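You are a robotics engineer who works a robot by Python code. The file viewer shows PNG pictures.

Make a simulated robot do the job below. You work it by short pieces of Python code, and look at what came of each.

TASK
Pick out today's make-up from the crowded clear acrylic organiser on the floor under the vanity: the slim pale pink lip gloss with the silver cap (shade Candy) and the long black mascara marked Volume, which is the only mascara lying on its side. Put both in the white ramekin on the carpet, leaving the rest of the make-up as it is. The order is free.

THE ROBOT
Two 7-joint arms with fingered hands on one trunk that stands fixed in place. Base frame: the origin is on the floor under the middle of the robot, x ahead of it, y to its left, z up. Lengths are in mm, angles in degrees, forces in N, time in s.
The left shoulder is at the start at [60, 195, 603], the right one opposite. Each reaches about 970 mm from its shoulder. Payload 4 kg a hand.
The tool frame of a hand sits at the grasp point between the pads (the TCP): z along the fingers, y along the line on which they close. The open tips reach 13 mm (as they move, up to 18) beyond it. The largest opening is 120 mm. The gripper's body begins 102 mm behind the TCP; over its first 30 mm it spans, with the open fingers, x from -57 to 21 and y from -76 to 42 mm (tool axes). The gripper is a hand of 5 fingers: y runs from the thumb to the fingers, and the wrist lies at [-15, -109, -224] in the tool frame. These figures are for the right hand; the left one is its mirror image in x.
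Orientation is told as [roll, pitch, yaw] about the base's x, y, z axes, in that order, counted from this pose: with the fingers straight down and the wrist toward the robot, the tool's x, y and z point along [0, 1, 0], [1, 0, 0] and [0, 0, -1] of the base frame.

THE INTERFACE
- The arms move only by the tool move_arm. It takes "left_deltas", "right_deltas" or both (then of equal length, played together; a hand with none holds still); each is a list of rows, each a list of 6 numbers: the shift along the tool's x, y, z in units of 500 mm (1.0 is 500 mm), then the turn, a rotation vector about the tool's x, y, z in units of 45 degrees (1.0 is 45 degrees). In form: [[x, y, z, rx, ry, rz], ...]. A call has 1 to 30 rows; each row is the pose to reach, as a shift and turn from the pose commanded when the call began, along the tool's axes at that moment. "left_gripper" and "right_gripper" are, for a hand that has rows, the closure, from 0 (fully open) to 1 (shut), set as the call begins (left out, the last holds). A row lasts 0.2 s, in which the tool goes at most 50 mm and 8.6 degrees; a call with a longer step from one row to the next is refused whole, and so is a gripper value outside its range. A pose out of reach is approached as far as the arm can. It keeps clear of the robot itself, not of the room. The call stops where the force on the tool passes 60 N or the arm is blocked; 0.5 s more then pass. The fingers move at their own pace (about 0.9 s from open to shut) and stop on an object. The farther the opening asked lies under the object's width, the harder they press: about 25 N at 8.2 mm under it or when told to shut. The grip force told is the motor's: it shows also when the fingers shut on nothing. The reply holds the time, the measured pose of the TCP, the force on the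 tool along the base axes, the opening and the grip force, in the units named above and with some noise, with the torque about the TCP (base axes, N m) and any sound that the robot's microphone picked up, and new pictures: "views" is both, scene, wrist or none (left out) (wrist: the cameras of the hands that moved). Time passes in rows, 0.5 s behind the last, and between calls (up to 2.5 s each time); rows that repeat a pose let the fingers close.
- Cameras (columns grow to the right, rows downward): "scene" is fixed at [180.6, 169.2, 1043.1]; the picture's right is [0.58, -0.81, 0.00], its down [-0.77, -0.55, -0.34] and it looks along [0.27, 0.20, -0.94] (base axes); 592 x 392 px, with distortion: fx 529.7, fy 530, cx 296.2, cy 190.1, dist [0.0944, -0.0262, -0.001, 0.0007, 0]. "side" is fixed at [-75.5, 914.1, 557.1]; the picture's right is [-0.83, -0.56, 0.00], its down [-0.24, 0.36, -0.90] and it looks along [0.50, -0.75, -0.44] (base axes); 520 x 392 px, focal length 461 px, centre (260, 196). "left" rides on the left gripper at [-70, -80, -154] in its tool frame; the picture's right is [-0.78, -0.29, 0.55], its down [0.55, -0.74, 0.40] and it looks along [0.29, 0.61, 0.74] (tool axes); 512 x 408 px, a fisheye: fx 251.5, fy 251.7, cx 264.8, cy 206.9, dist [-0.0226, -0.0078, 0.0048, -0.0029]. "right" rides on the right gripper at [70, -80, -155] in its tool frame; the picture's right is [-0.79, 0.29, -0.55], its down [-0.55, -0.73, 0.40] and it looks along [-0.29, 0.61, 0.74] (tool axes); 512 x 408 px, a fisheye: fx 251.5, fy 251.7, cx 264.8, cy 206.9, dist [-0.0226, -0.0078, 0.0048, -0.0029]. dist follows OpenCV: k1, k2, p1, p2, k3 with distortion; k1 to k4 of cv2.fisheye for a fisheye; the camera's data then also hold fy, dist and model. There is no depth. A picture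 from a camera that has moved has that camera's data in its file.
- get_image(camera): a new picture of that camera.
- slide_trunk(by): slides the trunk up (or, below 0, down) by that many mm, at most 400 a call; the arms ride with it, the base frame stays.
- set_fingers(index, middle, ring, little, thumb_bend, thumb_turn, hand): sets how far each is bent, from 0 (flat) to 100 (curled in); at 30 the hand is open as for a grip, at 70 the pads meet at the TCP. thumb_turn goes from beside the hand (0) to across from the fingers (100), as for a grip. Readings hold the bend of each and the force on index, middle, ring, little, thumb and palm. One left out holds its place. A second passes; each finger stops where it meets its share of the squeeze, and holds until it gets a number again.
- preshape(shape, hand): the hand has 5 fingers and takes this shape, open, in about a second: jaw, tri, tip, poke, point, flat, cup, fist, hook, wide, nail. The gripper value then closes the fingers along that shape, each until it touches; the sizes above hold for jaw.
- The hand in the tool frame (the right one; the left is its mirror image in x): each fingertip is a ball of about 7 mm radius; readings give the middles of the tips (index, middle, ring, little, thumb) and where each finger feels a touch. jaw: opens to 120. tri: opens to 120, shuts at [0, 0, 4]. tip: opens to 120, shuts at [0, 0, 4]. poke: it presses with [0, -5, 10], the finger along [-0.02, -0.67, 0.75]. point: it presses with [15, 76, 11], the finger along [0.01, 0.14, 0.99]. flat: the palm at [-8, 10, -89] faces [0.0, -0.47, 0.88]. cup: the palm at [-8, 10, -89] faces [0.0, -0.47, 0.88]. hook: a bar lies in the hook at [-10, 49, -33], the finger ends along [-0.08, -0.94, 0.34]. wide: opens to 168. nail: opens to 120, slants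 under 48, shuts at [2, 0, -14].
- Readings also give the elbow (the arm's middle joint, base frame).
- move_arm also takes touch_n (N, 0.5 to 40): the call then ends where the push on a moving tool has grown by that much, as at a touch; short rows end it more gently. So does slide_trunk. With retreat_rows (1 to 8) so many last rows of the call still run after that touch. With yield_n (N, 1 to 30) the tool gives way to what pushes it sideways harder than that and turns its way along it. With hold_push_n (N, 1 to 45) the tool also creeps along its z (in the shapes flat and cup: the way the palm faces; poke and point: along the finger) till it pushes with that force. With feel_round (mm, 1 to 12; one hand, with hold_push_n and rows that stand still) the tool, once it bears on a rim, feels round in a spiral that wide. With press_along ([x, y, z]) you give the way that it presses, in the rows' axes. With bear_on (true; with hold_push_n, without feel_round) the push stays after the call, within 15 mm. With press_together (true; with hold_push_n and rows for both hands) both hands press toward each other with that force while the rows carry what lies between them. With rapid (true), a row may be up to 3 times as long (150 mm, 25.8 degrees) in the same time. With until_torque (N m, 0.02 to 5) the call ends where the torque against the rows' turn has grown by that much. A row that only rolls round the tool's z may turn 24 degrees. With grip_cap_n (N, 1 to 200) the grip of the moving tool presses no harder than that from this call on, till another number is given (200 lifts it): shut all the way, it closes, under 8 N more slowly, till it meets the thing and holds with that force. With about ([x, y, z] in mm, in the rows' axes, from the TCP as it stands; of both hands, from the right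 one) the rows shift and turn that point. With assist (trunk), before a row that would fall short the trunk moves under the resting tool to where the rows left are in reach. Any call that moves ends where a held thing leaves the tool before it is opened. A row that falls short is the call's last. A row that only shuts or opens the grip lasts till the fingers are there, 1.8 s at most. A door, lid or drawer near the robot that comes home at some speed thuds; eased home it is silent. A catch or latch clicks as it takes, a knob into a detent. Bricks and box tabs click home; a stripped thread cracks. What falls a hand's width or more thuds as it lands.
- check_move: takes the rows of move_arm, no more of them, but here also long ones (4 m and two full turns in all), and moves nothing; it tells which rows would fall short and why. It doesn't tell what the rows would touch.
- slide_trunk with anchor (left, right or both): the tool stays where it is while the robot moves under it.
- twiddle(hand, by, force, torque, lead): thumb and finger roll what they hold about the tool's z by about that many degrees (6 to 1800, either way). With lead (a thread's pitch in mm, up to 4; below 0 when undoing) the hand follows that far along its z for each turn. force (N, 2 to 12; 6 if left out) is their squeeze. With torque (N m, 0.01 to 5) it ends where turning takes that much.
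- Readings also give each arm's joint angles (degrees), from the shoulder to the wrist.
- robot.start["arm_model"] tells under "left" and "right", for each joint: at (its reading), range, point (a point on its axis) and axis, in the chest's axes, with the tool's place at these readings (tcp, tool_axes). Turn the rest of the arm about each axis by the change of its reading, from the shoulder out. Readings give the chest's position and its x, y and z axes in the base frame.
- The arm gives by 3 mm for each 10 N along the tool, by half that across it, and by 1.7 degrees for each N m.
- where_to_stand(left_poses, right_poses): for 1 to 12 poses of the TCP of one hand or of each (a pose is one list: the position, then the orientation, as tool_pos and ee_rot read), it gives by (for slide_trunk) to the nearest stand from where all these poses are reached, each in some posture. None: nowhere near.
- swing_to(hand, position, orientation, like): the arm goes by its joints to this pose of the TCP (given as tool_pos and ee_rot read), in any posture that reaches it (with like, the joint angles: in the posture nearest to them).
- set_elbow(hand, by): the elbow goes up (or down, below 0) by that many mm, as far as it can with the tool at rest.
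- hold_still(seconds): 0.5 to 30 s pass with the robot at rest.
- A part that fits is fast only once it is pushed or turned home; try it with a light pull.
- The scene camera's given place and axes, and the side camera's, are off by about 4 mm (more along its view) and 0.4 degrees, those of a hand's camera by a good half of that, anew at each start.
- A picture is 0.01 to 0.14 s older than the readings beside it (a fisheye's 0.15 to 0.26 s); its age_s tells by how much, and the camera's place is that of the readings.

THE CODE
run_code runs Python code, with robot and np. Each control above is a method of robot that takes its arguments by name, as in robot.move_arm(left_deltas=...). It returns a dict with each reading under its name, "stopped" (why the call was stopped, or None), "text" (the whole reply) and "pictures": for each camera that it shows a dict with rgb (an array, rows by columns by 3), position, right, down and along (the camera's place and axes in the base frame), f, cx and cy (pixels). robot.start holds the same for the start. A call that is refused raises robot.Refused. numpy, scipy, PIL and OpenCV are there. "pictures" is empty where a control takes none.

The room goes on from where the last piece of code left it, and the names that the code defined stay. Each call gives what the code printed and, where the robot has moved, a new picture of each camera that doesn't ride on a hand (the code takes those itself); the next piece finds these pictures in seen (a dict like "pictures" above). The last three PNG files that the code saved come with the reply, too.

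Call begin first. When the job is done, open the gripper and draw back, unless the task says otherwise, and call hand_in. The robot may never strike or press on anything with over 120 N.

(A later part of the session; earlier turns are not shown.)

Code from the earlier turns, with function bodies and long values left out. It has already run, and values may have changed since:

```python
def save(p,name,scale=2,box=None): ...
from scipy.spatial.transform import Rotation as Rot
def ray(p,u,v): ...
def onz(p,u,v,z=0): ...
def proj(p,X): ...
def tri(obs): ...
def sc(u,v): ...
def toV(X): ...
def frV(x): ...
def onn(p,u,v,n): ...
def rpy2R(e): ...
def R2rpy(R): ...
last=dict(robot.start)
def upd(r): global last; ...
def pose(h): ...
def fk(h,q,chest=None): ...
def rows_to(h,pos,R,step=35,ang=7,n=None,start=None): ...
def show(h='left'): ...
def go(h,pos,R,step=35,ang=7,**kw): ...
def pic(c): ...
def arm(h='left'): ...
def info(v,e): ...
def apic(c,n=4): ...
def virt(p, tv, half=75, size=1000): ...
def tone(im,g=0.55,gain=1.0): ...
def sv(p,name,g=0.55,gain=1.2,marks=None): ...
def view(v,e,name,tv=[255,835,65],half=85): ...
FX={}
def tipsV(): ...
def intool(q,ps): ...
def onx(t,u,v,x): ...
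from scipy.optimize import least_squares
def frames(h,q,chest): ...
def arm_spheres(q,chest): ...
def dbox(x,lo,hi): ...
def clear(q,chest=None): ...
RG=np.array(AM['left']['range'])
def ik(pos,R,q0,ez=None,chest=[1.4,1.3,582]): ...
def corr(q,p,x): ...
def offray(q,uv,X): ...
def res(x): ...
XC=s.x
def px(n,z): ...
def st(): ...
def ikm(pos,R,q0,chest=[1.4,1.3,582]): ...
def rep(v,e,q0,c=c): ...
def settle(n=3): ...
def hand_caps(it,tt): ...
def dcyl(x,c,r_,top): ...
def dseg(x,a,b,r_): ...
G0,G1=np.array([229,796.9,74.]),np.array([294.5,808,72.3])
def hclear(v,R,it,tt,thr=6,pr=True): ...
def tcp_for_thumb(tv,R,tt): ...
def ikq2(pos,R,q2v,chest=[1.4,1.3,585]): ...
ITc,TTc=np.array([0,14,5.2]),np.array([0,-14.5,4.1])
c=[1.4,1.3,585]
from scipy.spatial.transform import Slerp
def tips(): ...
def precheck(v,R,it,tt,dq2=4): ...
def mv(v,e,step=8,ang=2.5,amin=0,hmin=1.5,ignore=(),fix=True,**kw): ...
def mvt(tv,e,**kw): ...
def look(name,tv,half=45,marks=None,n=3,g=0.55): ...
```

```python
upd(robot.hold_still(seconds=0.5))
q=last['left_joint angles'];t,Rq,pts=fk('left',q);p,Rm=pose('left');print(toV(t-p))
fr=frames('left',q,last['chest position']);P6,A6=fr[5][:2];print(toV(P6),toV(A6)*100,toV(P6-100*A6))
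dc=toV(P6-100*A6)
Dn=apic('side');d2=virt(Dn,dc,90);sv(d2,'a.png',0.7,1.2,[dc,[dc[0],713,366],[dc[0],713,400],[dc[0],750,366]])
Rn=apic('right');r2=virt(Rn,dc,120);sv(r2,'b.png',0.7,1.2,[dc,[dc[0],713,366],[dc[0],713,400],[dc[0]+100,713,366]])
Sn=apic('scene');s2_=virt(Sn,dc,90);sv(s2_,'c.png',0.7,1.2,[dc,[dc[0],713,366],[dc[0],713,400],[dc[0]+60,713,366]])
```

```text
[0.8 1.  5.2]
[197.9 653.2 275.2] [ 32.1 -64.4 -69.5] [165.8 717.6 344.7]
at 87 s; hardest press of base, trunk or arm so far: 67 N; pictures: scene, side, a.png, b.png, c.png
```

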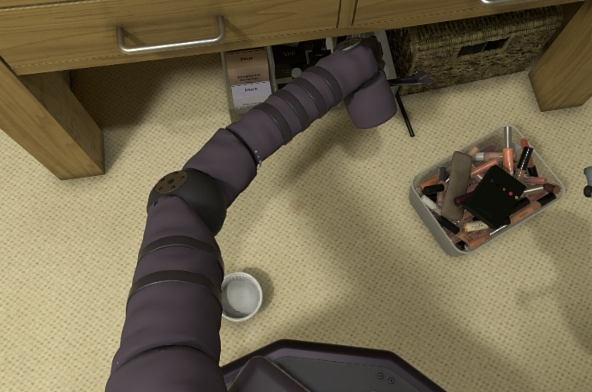

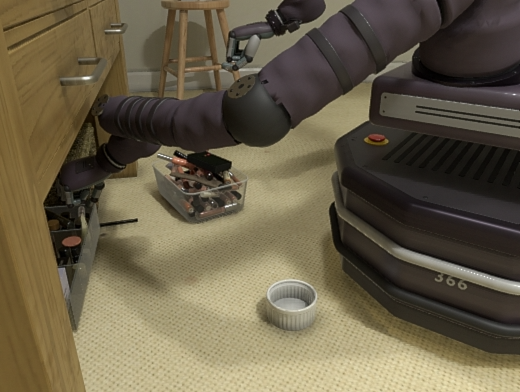

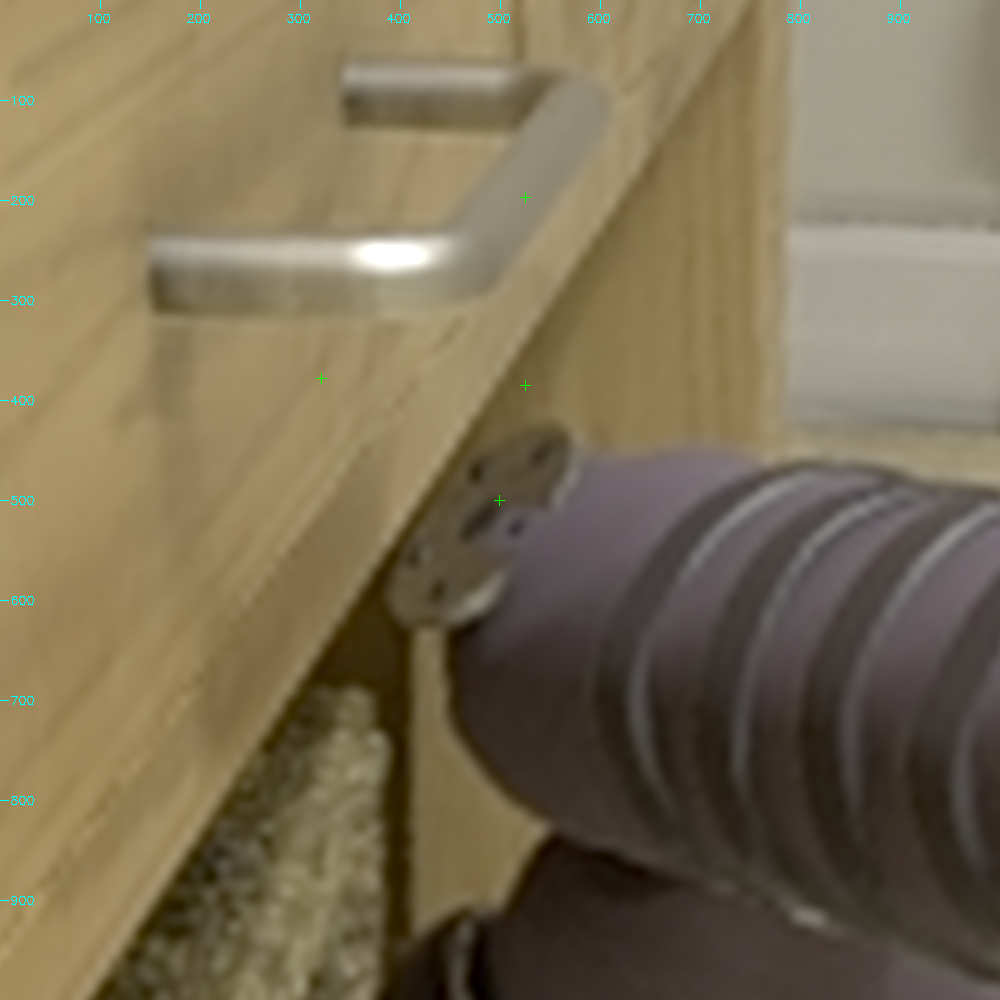

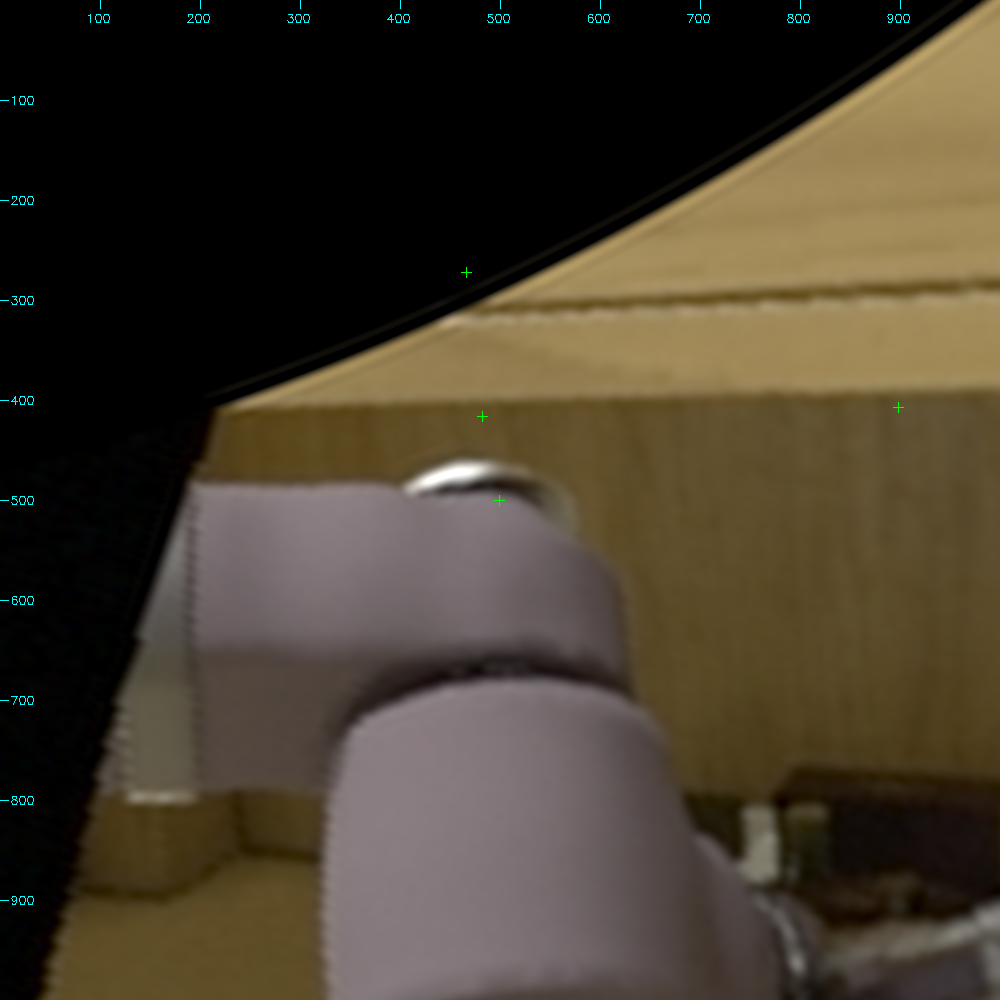

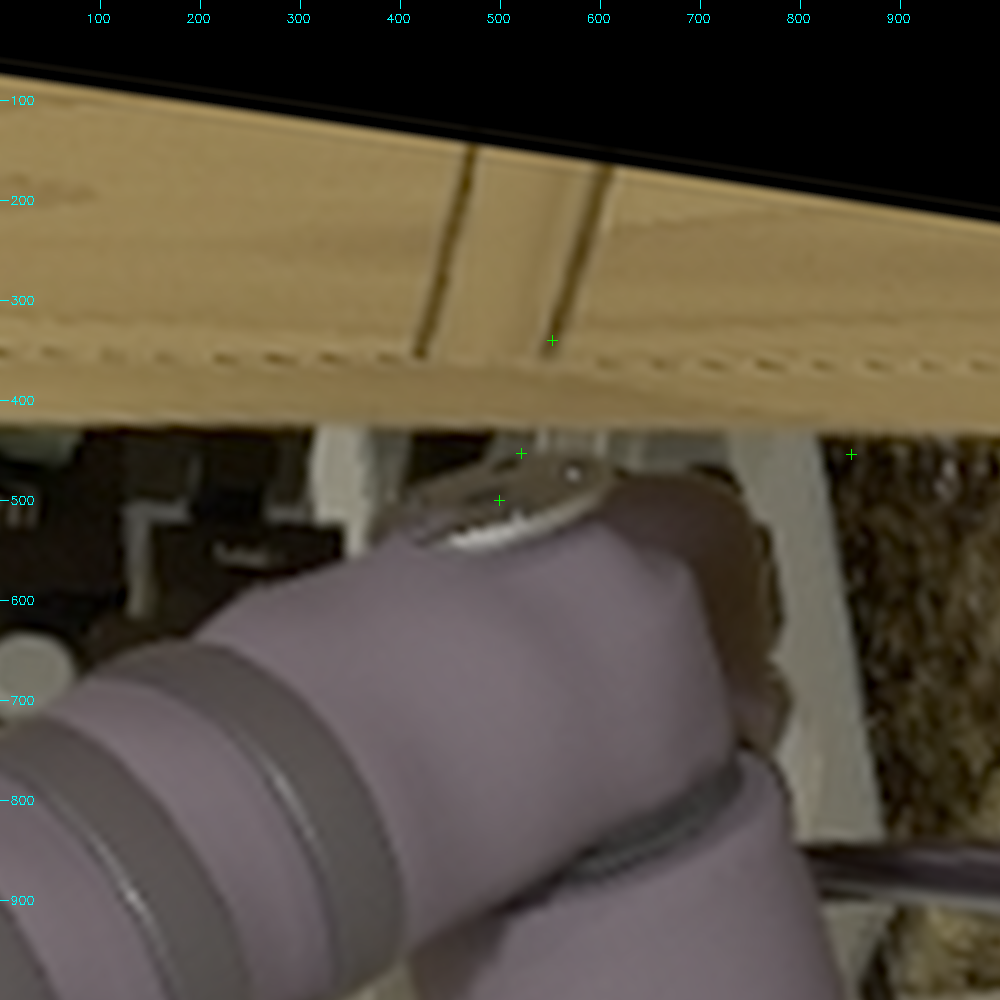

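```python
NOM=[np.array([0,16.8,5.2]),np.array([0,-17.2,4.1])]
def tips(): return NOM[0],NOM[1]
def st():
    q=last['left_joint angles'];t,Rq,pts=fk('left',q);p,_=pose('left')
    print(' q',np.array(q),'elbow',toV(last['left_elbow']),'chest',last['chest position'][2],'clear',clear(q,np.array(last['chest position'])+p-t))
mvt([280.5,791,78],[-22,-7.5,52],step=3,ang=1.2,hmin=0.3,amin=-3)
g3=look('a.png',[270,805,75],50,[G0,G1,FX['candy'],FX['corner'],FX['tubeR']])
Rn=apic('right');r2=virt(Rn,[240,760,200],200);sv(r2,'b.png',0.7,1.2)
```

```text
pre {'thumb-gloss': 0.9, 'thumb-wall': 1.8, 'thumb-fdark': 5.4} arm -0.8
left V [276.8 806.6  83.8] rpy [-22.3  -7.1  51.5] F [ 1.   0.7 -0.2] w 18.6 gf 0.0 ff [0.1, 0.0, 0.1, 0.0, 0.9, 0.0] stop None
 q [ 55.3 104.   79.8  58.6  19.8 -43.8 -88.7] elbow [-88.  490.1 410.8] chest 585.9 clear (-0.5, 'fore', 'vanity')
 thumb [280.3 790.3  77.9] idx [276.8 824.   81.1]
at 89 s; hardest press of base, trunk or arm so far: 67 N; pictures: scene, side, a.png, b.png
```

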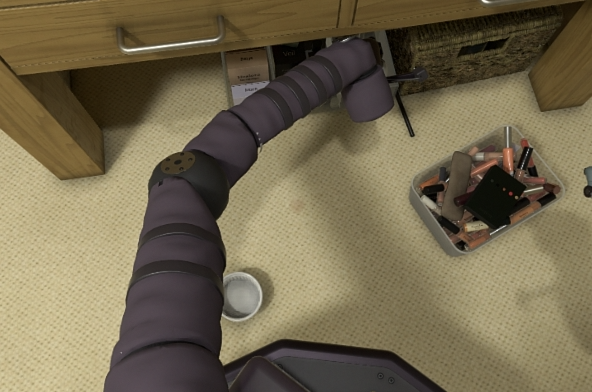

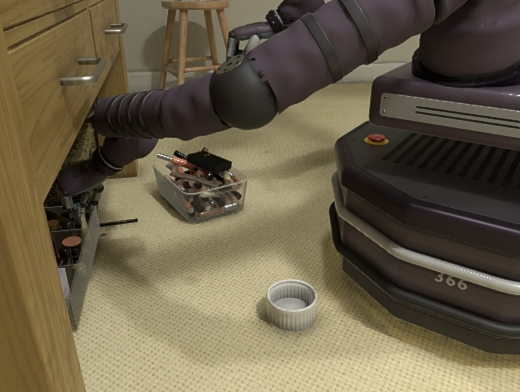

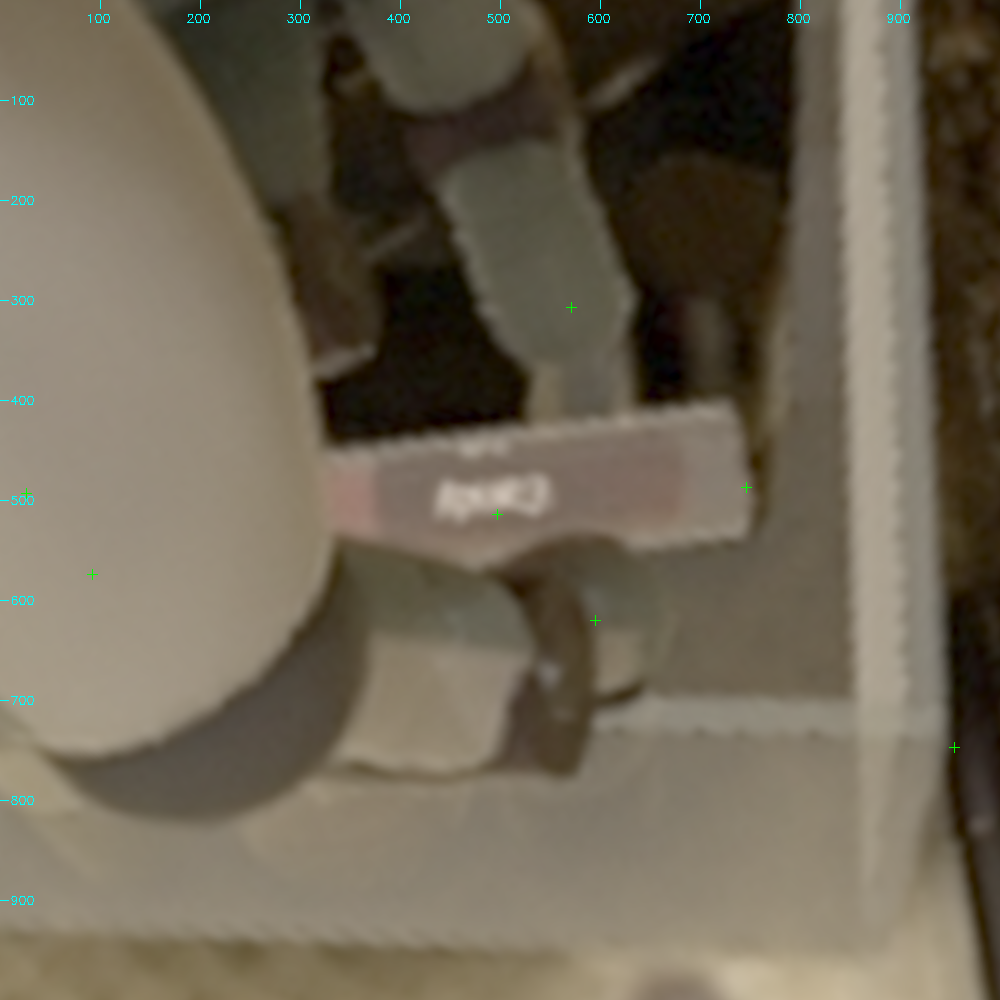

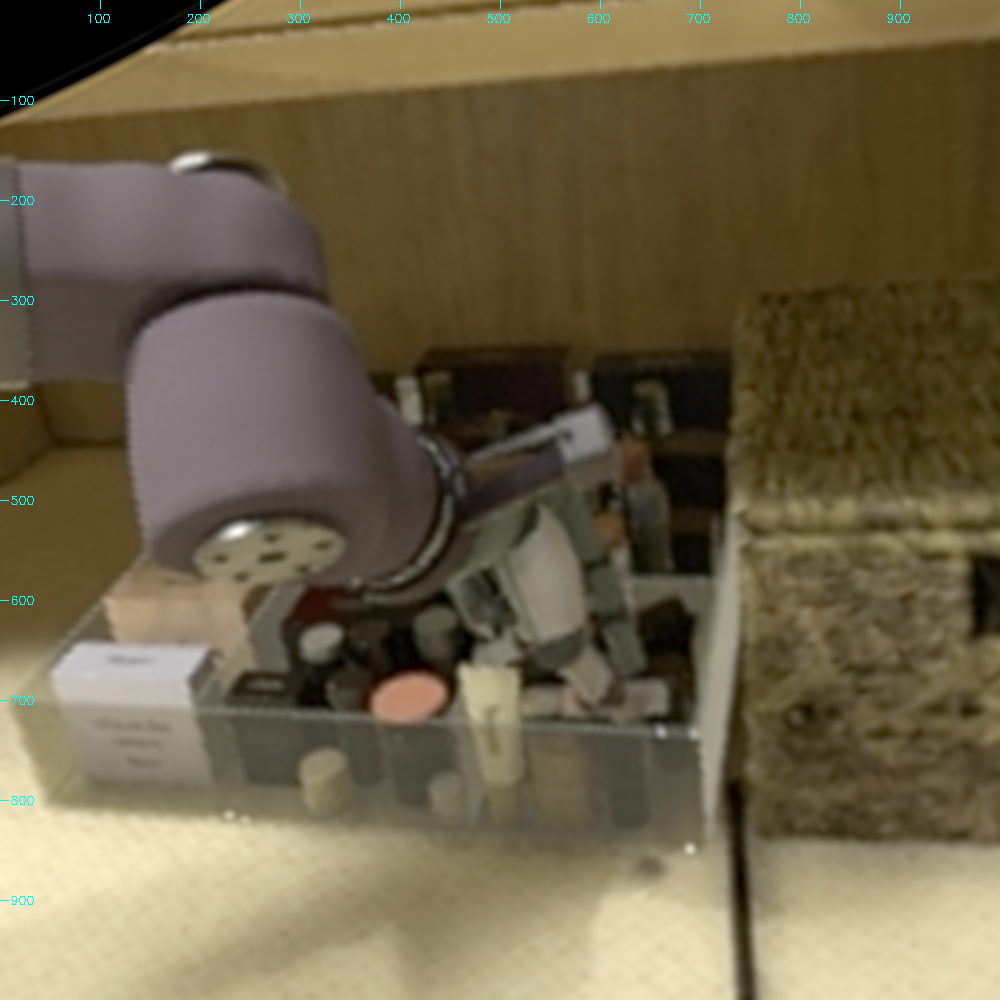

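```python
r=upd(robot.hold_still(seconds=1.0));print(r['text'])
```

```text
t: 89.9
left_tool_pos: [765.8, 374.4, 83.7]
left_ee_rot: [-22.1, -7.1, 51.7]
left_force: [1.1, 0.7, 0.5]
left_mean force: [0.62, 0.51, 0.78]
left_moment: [-0.02, -0.03, 0.02]
left_grip_width: 20.8
left_grasp_force: 0.1
left_shape: tip
left_bend: [63.0, 93.0, 95.0, 96.0, 63.0, 100.0]
left_finger forces: [0.0, 0.0, 0.0, 0.0, 1.5, 0.0]
left_fingertips: [[0.0, 17.1, 4.8], [8.5, -7.7, -56.3], [24.6, -10.1, -66.5], [36.6, -11.0, -73.3], [-0.1, -16.8, 3.8]]
left_touch: [-, -, -, -, [6.0, -21.9, 7.9]]
left_joint angles: [55.3, 104.0, 79.8, 58.7, 19.8, -43.9, -88.6]
left_elbow: [284.3, 408.8, 410.8]
right_tool_pos: [635.8, -29.6, 319.5]
right_ee_rot: [-0.2, -20.2, 35.2]
right_force: [0.2, 0.1, -0.6]
right_mean force: [-0.09, 0.02, 0.05]
right_moment: [0.0, 0.01, 0.03]
right_grip_width: 0.0
right_grasp_force: 0.0
right_shape: fist
right_bend: [100.0, 100.0, 100.0, 100.0, 98.0, 84.0]
right_finger forces: [0.0, 0.0, 0.0, 0.0, 0.0, 0.0]
right_fingertips: [[2.5, -8.7, -68.4], [-10.7, -10.2, -67.9], [-24.3, -12.9, -74.1], [-36.1, -12.3, -78.5], [23.1, 31.3, -21.8]]
right_joint angles: [19.2, 49.3, 34.0, 111.7, 14.5, -21.5, -65.4]
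right_elbow: [336.7, -332.9, 752.5]
trunk travel left (down, up): [-9.0, 581.0]
chest position: [0.3, 0.5, 585.9]
chest axes: [[1.0, 0.0, -0.0025], [0.0, 1.0, -0.0006], [0.0025, 0.0006, 1.0]]
hardest press of base, trunk or arm so far: 67 N
stops so far: 1
at 90 s; hardest press of base, trunk or arm so far: 67 N; pictures: scene, side
```

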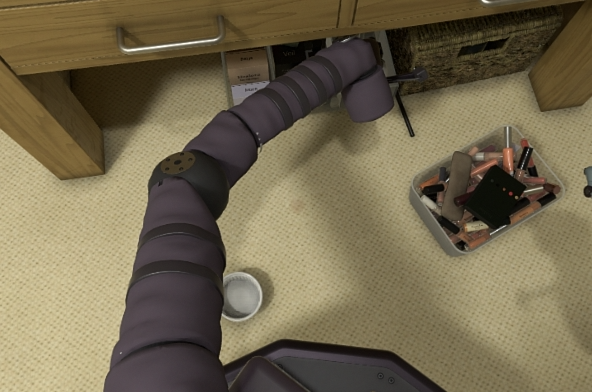

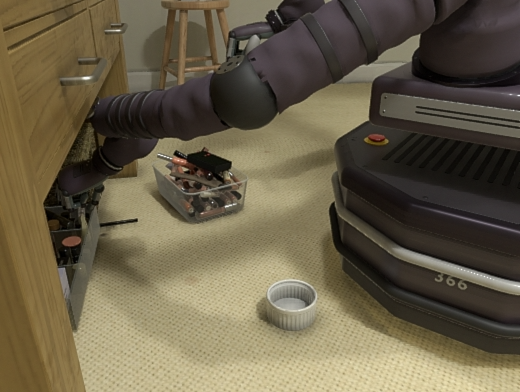

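```python
import re
def touch():
    m=re.search(r'left_touch: (.*)',last['text']);p,R=pose('left')
    if not m: return print(' no touch')
    s_=m.group(1);print(' touch',s_,[toV(p+R@np.array(eval(x))) for x in re.findall(r'\[[-\d., ]+\]',s_[1:-1])])
def nudge(dv,n=2,hold=2,**kw):
    p,R=pose('left');rows=rows_to('left',p+frV(dv),R,n=n)
    upd(robot.move_arm(left_deltas=rows+[rows[-1]]*hold,**kw));show();p,Rm=pose('left');T=np.array(last['left_fingertips']);print(' thumb',toV(p+Rm@T[4]),'idx',toV(p+Rm@T[0]));touch()
touch()
nudge([0,1.5,-1.2]);nudge([0,1.0,-2.5]);st()
g4=look('a.png',[270,805,75],50,[G0,G1,FX['candy'],FX['corner'],FX['tubeR']])
```

```text
touch [-, -, -, -, [6.0, -21.9, 7.9]] [array([276.6, 785.5,  71.5])]
left V [276.9 807.8  82.7] rpy [-22.1  -7.   51.7] F [0.5 1.4 3.5] w 19.7 gf 0.1 ff [0.0, 0.0, 0.1, 0.0, 3.3, 0.0] stop None
 thumb [280.2 791.7  76.8] idx [276.7 825.4  80.4]
 touch [-, -, -, -, [5.5, -24.2, 5.1]] [array([276.5, 784.4,  73. ])]
left V [278.4 810.6  78.6] rpy [-22.1  -7.   51.7] F [2.8 1.6 2.5] w 19.7 gf 0.1 ff [0.0, 0.0, 0.1, 0.0, 3.8, 0.0] stop None
 thumb [281.5 795.2  73.6] idx [278.1 828.2  76.3]
 touch [-, -, -, -, [0.7, -23.5, 5.7]] [array([282.5, 788.2,  70.2])]
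 q [ 54.8 104.3  79.8  57.1  19.9 -42.9 -88.8] elbow [-82.1 487.6 410.8] chest 585.9 clear (2.2, 'fore', 'vanity')
at 92 s; hardest press of base, trunk or arm so far: 67 N; pictures: scene, side, a.png
```

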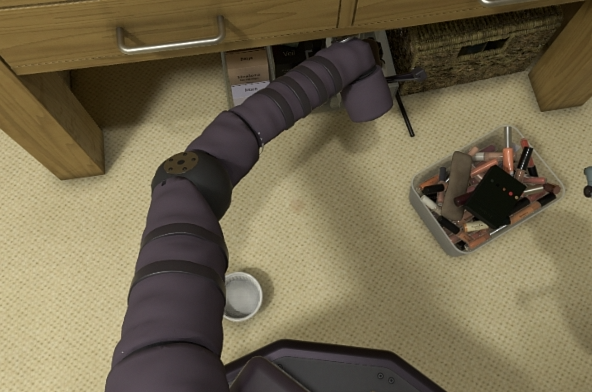

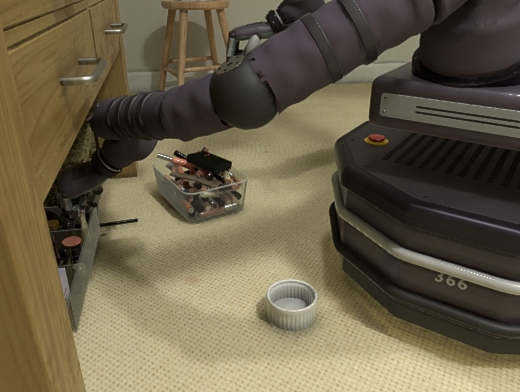

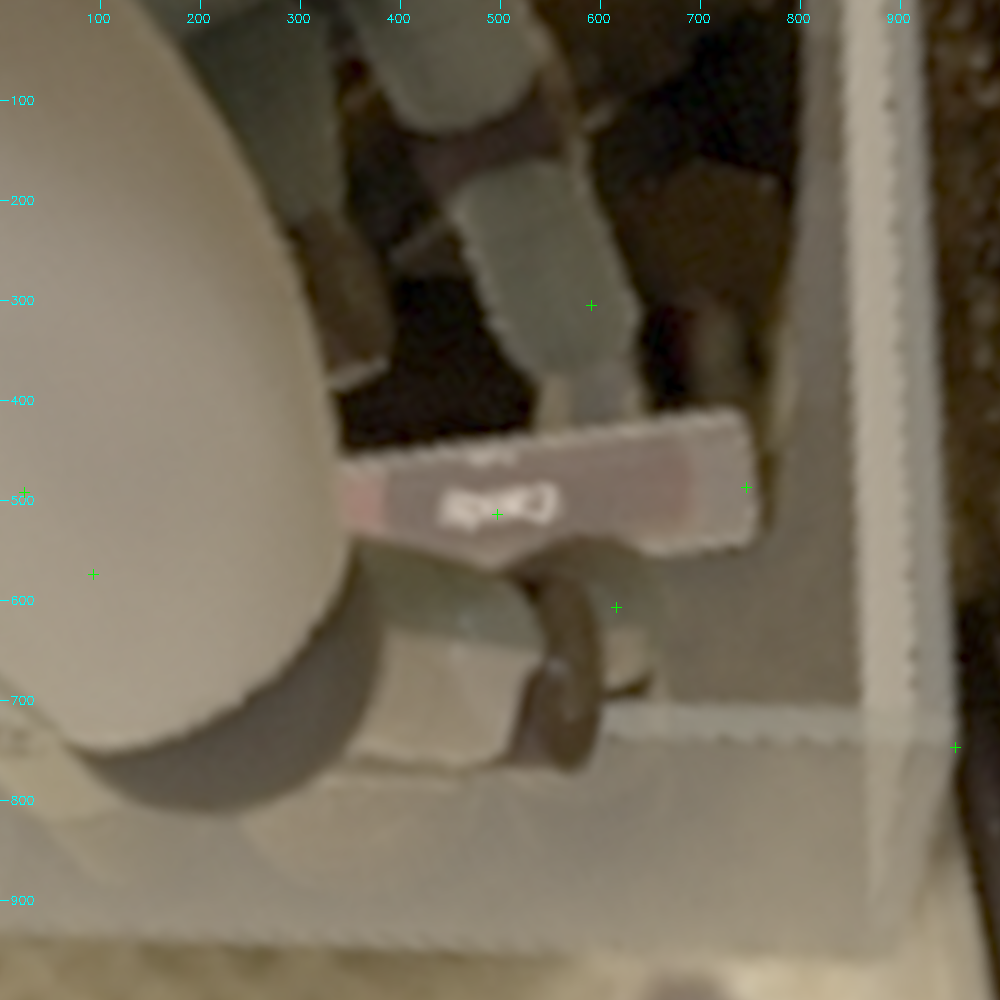

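```python
p,R=pose('left');rows=rows_to('left',p+frV([0,-0.3,-1.8]),R,n=1)
upd(robot.move_arm(left_deltas=rows*8,left_gripper=1.0,grip_cap_n=7));show();touch();print(last['left_fingertips'])
g5=look('a.png',[270,805,75],50,[G0,G1,FX['candy'],FX['corner'],FX['tubeR']])
```

```text
left V [277.5 808.6  78.5] rpy [-22.2  -7.   51.6] F [-0.4 -0.8  3.1] w 9.2 gf 4.9 ff [3.8, 0.0, 0.1, 0.1, 6.1, 0.1] stop None
 touch [[0.1, 4.7, 5.9], -, -, -, [1.3, -8.0, 7.9]] [array([279. , 814.2,  73.6]), array([280. , 801.9,  69.8])]
[[-1.0, 10.0, 4.4], [7.6, -6.5, -64.8], [23.8, -8.7, -73.5], [36.2, -9.3, -79.8], [-1.1, -11.8, 3.0]]
at 93 s; hardest press of base, trunk or arm so far: 67 N; pictures: scene, side, a.png
```

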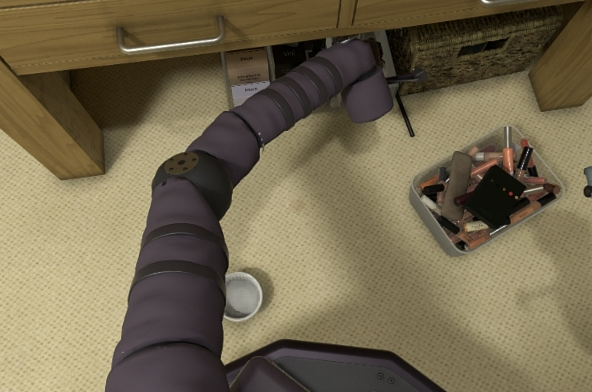

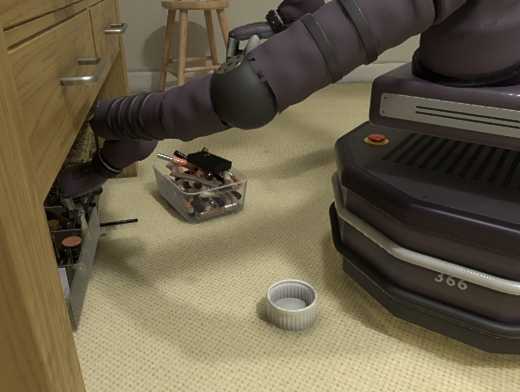

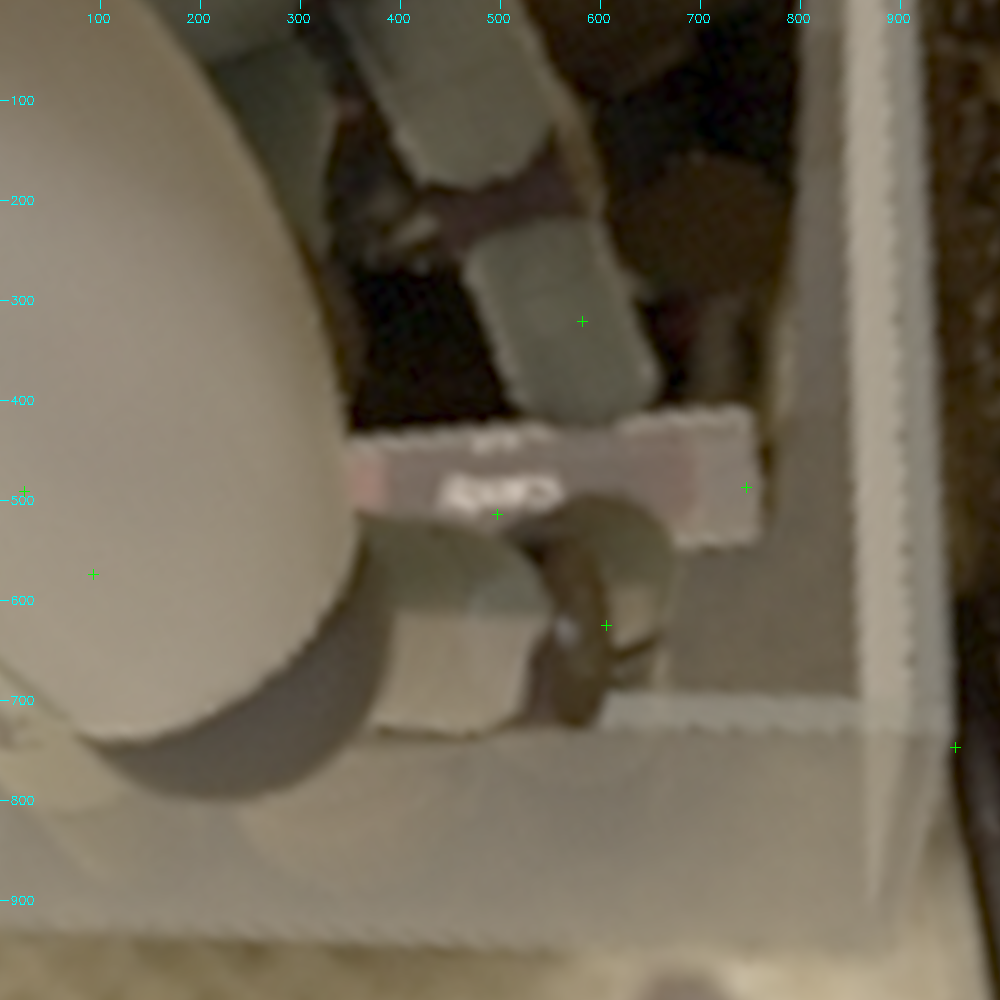

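```python
NOM[:]=[np.array([-1,10.5,4.6]),np.array([-1,-11.8,3.4])]
ALLI=('gloss','wall','fdark','jar')
mv([277.5,808.6,84],[-22,-10,52],step=2,ang=1,amin=-3,ignore=ALLI,fix=False);touch()
g6=look('a.png',[270,805,80],50)
```

```text
pre {'idx-gloss': 1.0, 'thumb-fdark': 2.6, 'thumb-gloss': -6.1, 'thumb-wall': 4.4, 'ring-tube': 5.8} arm -3.0
left V [277.8 808.8  83.7] rpy [-21.6 -10.3  51.8] F [-0.9  0.2  0.1] w 6.8 gf 3.9 ff [0.7, 0.1, 0.0, 0.0, 0.7, 0.0] stop None
 q [ 55.3 104.3  78.8  60.2  14.3 -45.2 -84.7] elbow [-85.1 486.3 409.7] chest 585.9 clear (6.3, 'fore', 'vanity')
 thumb [281.2 798.   78.8] idx [279.1 820.1  81.7]
 touch [[0.5, 3.9, 9.1], -, -, -, [1.3, -3.6, 8.1]] [array([280. , 814.5,  75.9]), array([279.8, 806.9,  75.2])]
at 95 s; hardest press of base, trunk or arm so far: 67 N; pictures: scene, side, a.png
```

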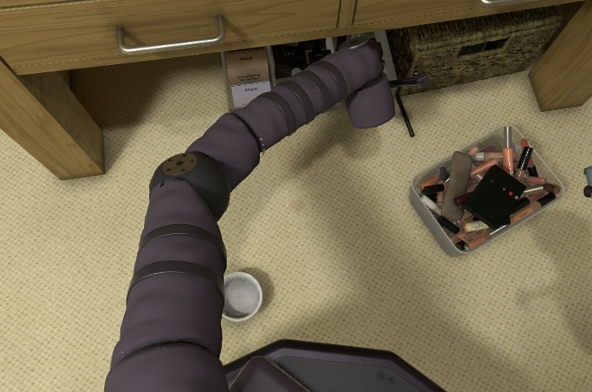

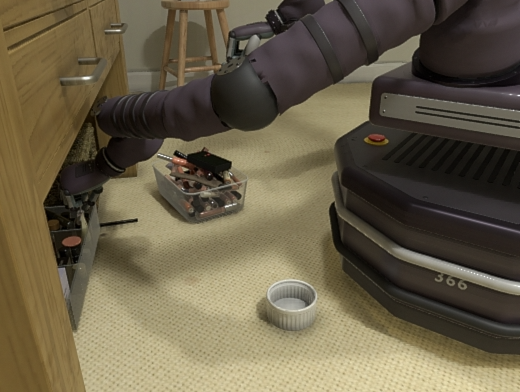

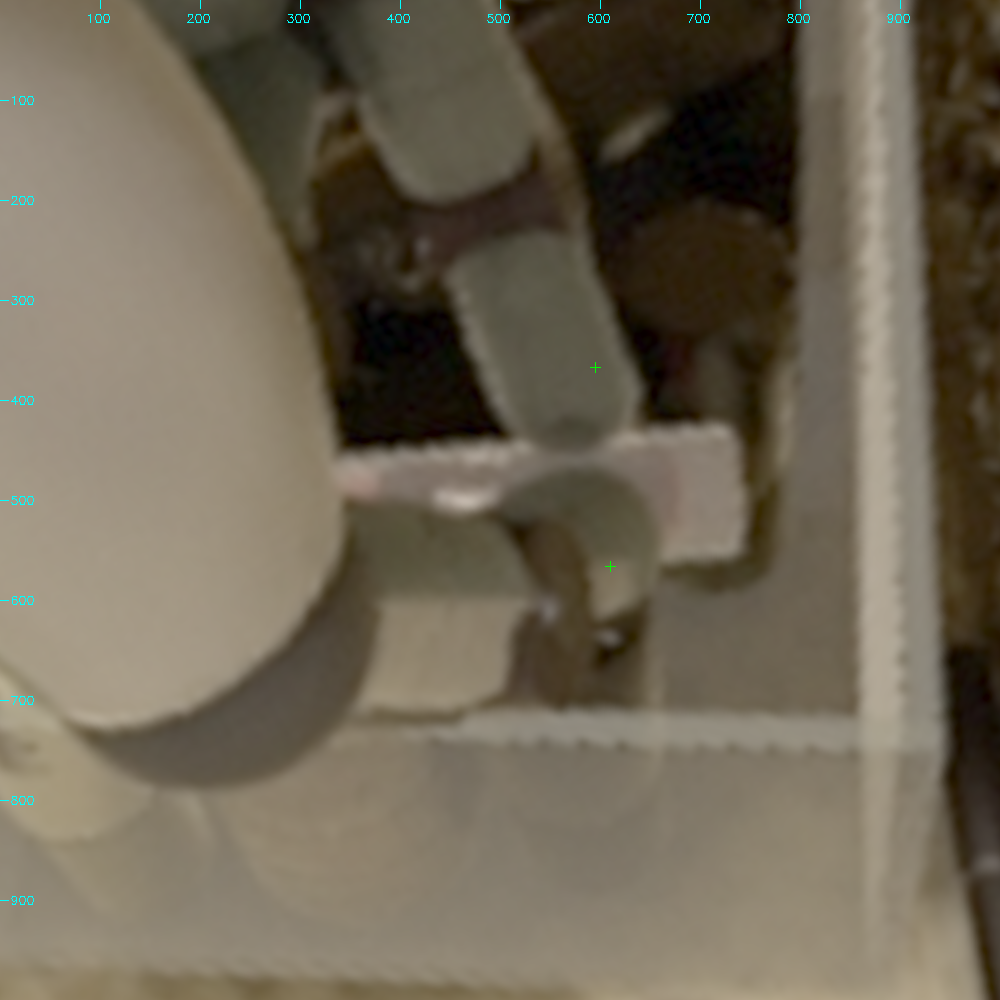

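```python
def setnom(w): NOM[:]=[np.array([0,w/2+7.2,5.2]),np.array([0,-w/2-7.6,4.0])]
def direct(v,e,n=3,hold=2,**kw):
    R=rpy2R(e);hm,am=precheck(v,R,*tips(),dq2=2);print('pre arm',am,{k:x for k,x in hm.items() if 'tube' in k or 'orange' in k})
    assert am>=-5
    rows=rows_to('left',frV(v),R,n=n)
    upd(robot.move_arm(left_deltas=rows+[rows[-1]]*hold,**kw));show();st();p,Rm=pose('left');T=np.array(last['left_fingertips']);print(' thumb',toV(p+Rm@T[4]),'idx',toV(p+Rm@T[0]),'bend',last['left_bend']);touch()
upd(robot.set_elbow(hand='left',by=-35));show();st();touch()
setnom(11)
direct([277.8,809.3,79.5],[-23,-6,52],left_gripper=1-11/120)
g7=look('a.png',[270,805,75],50)
Rn=apic('right');r2=virt(Rn,[245,800,90],70);sv(r2,'b.png',0.7,1.2)
```

```text
left V [277.  808.5  83.7] rpy [-21.6 -10.3  51.8] F [ 0.4 -0.8  2. ] w 2.9 gf 6.9 ff [3.2, 0.0, 0.0, 0.0, 3.6, 0.0] stop None
 q [ 57.9 112.3  91.6  61.7   8.2 -46.5 -95.4] elbow [-89.7 465.2 372.6] chest 586.5 clear (10.9, 'disc', 'vanity')
 touch [[2.2, 3.4, 8.9], -, -, -, [1.7, -5.2, 9.2]] [array([277.7, 813.6,  75.4]), array([279.2, 805.3,  73.7])]
pre arm 6.9 {'ring-tube': 5.3}
left V [278.2 810.2  78.8] rpy [-23.3  -6.1  52.2] F [ 0.8 -0.2 -0.2] w 11.6 gf 0.1 ff [0.0, 0.0, 0.0, 0.0, 0.0, 0.0] stop None
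 q [ 56.3 108.8  87.7  57.1  17.3 -43.1 -94.9] elbow [-84.3 476.  393.4] chest 588.6 clear (7.6, 'fore', 'vanity')
 thumb [282.  797.5  73.8] idx [278.7 824.1  75.5] bend [66.0, 93.0, 95.0, 96.0, 66.0, 100.0]
 no touch
at 98 s; hardest press of base, trunk or arm so far: 67 N; pictures: scene, side, a.png, b.png
```

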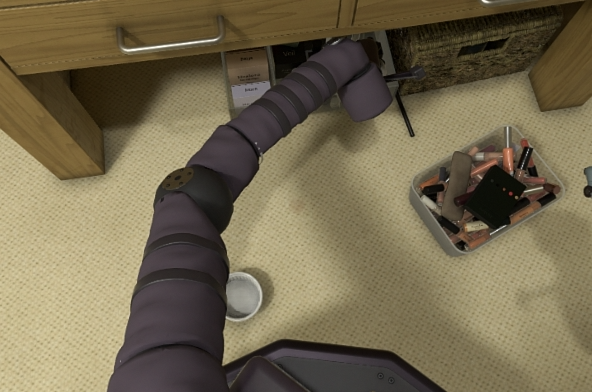

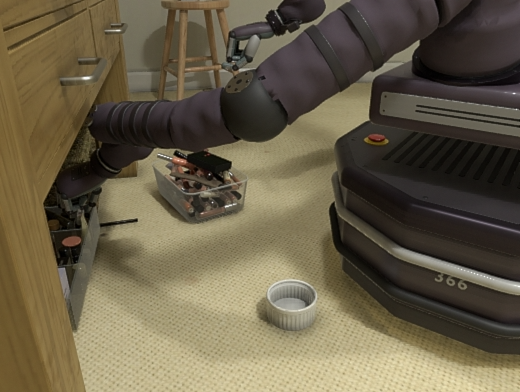

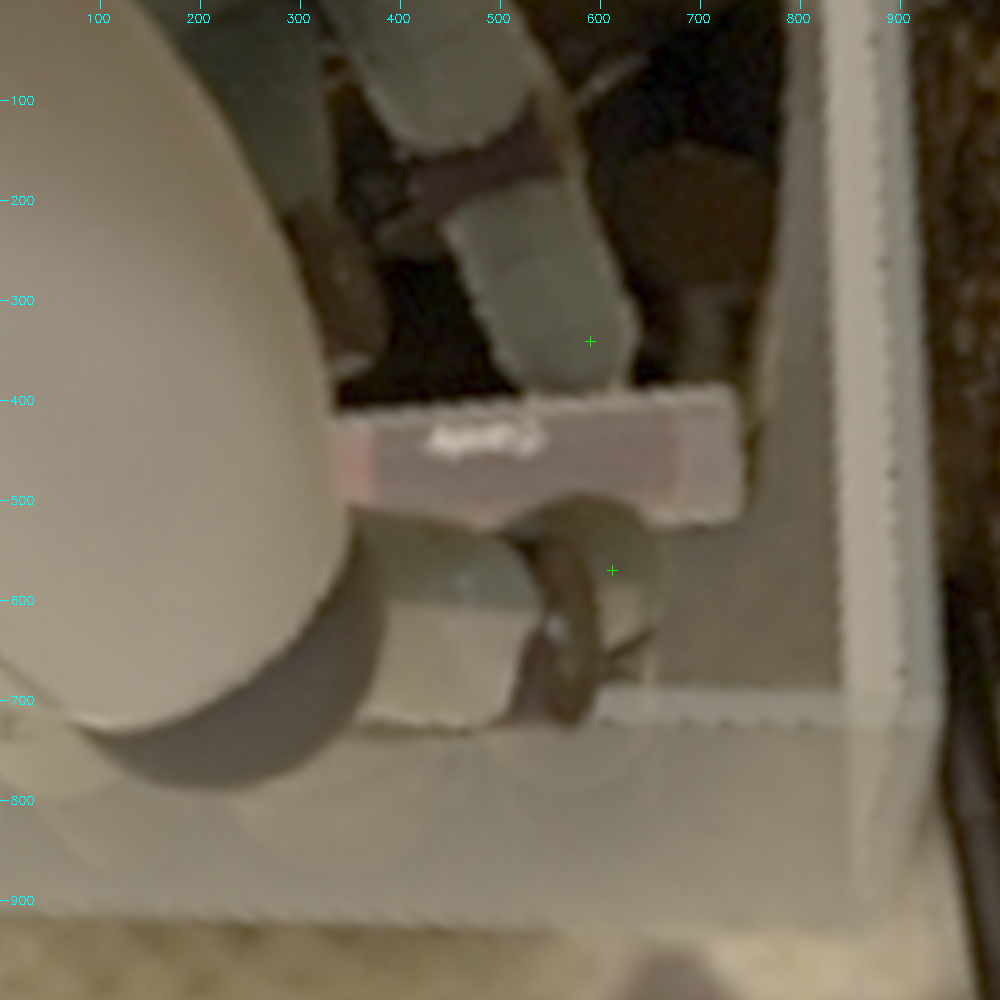

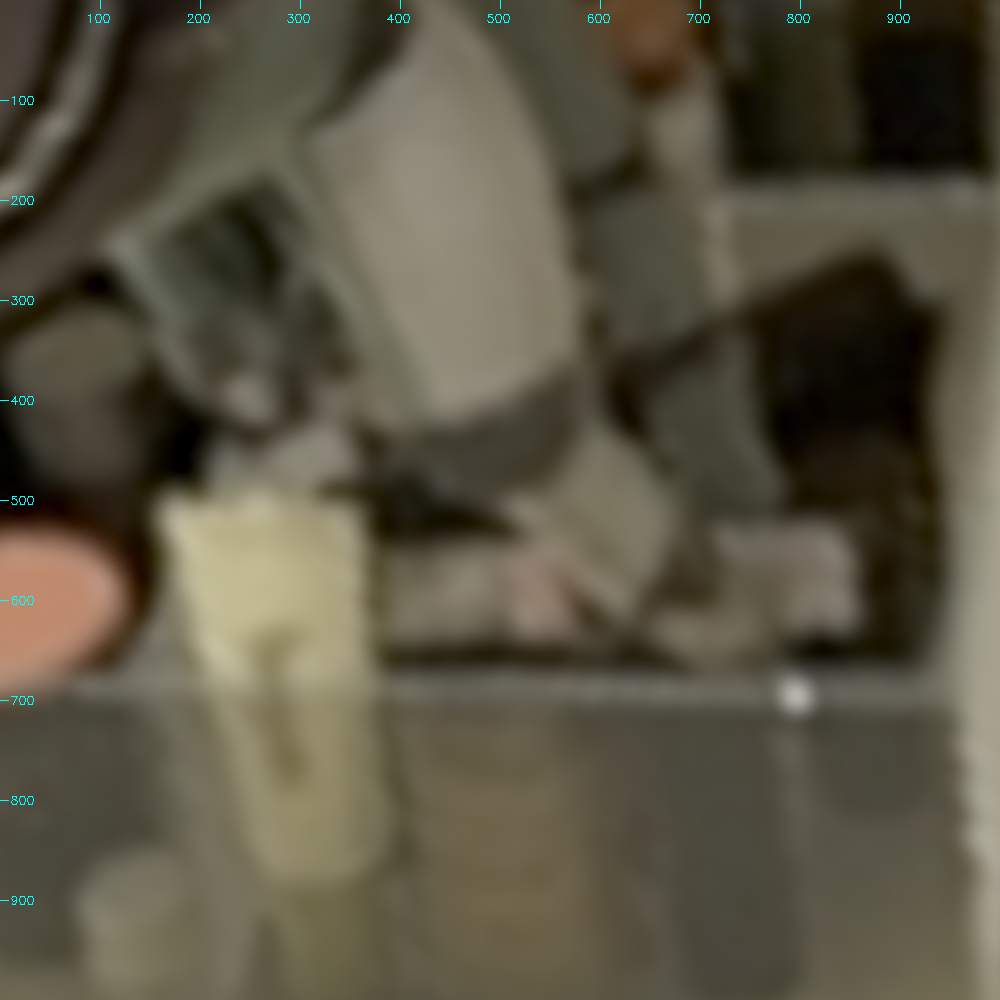

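```python
setnom(14.7)
direct([278.2,810.6,75.2],[-23.3,-2.5,52.2],n=2,hold=1,left_gripper=1-14.7/120)
g8=look('a.png',[270,805,75],50,n=2)
Rn=apic('right',2);r2=virt(Rn,[215,760,230],170);sv(r2,'b.png',0.7,1.2)
```

```text
pre arm -1.1 {'ring-tube': 2.4, 'lit-tube': 3.4}
left V [278.9 809.8  77.7] rpy [-23.4  -2.2  52.3] F [0.4 0.1 3.6] w 15.3 gf 0.1 ff [0.1, 0.0, 0.0, 0.0, 3.5, 0.1] stop None
 q [ 54.4 106.1  84.7  52.7  26.4 -41.3 -96.9] elbow [-78.9 484.5 406. ] chest 588.2 clear (-2.0, 'fore', 'vanity')
 thumb [282.6 795.5  75.1] idx [279.7 824.   73.6] bend [65.0, 93.0, 95.0, 96.0, 64.0, 100.0]
 touch [-, -, -, -, [4.2, -16.6, 11.9]] [array([281.8, 793.9,  64.5])]
at 99 s; hardest press of base, trunk or arm so far: 67 N; pictures: scene, side, a.png, b.png
```

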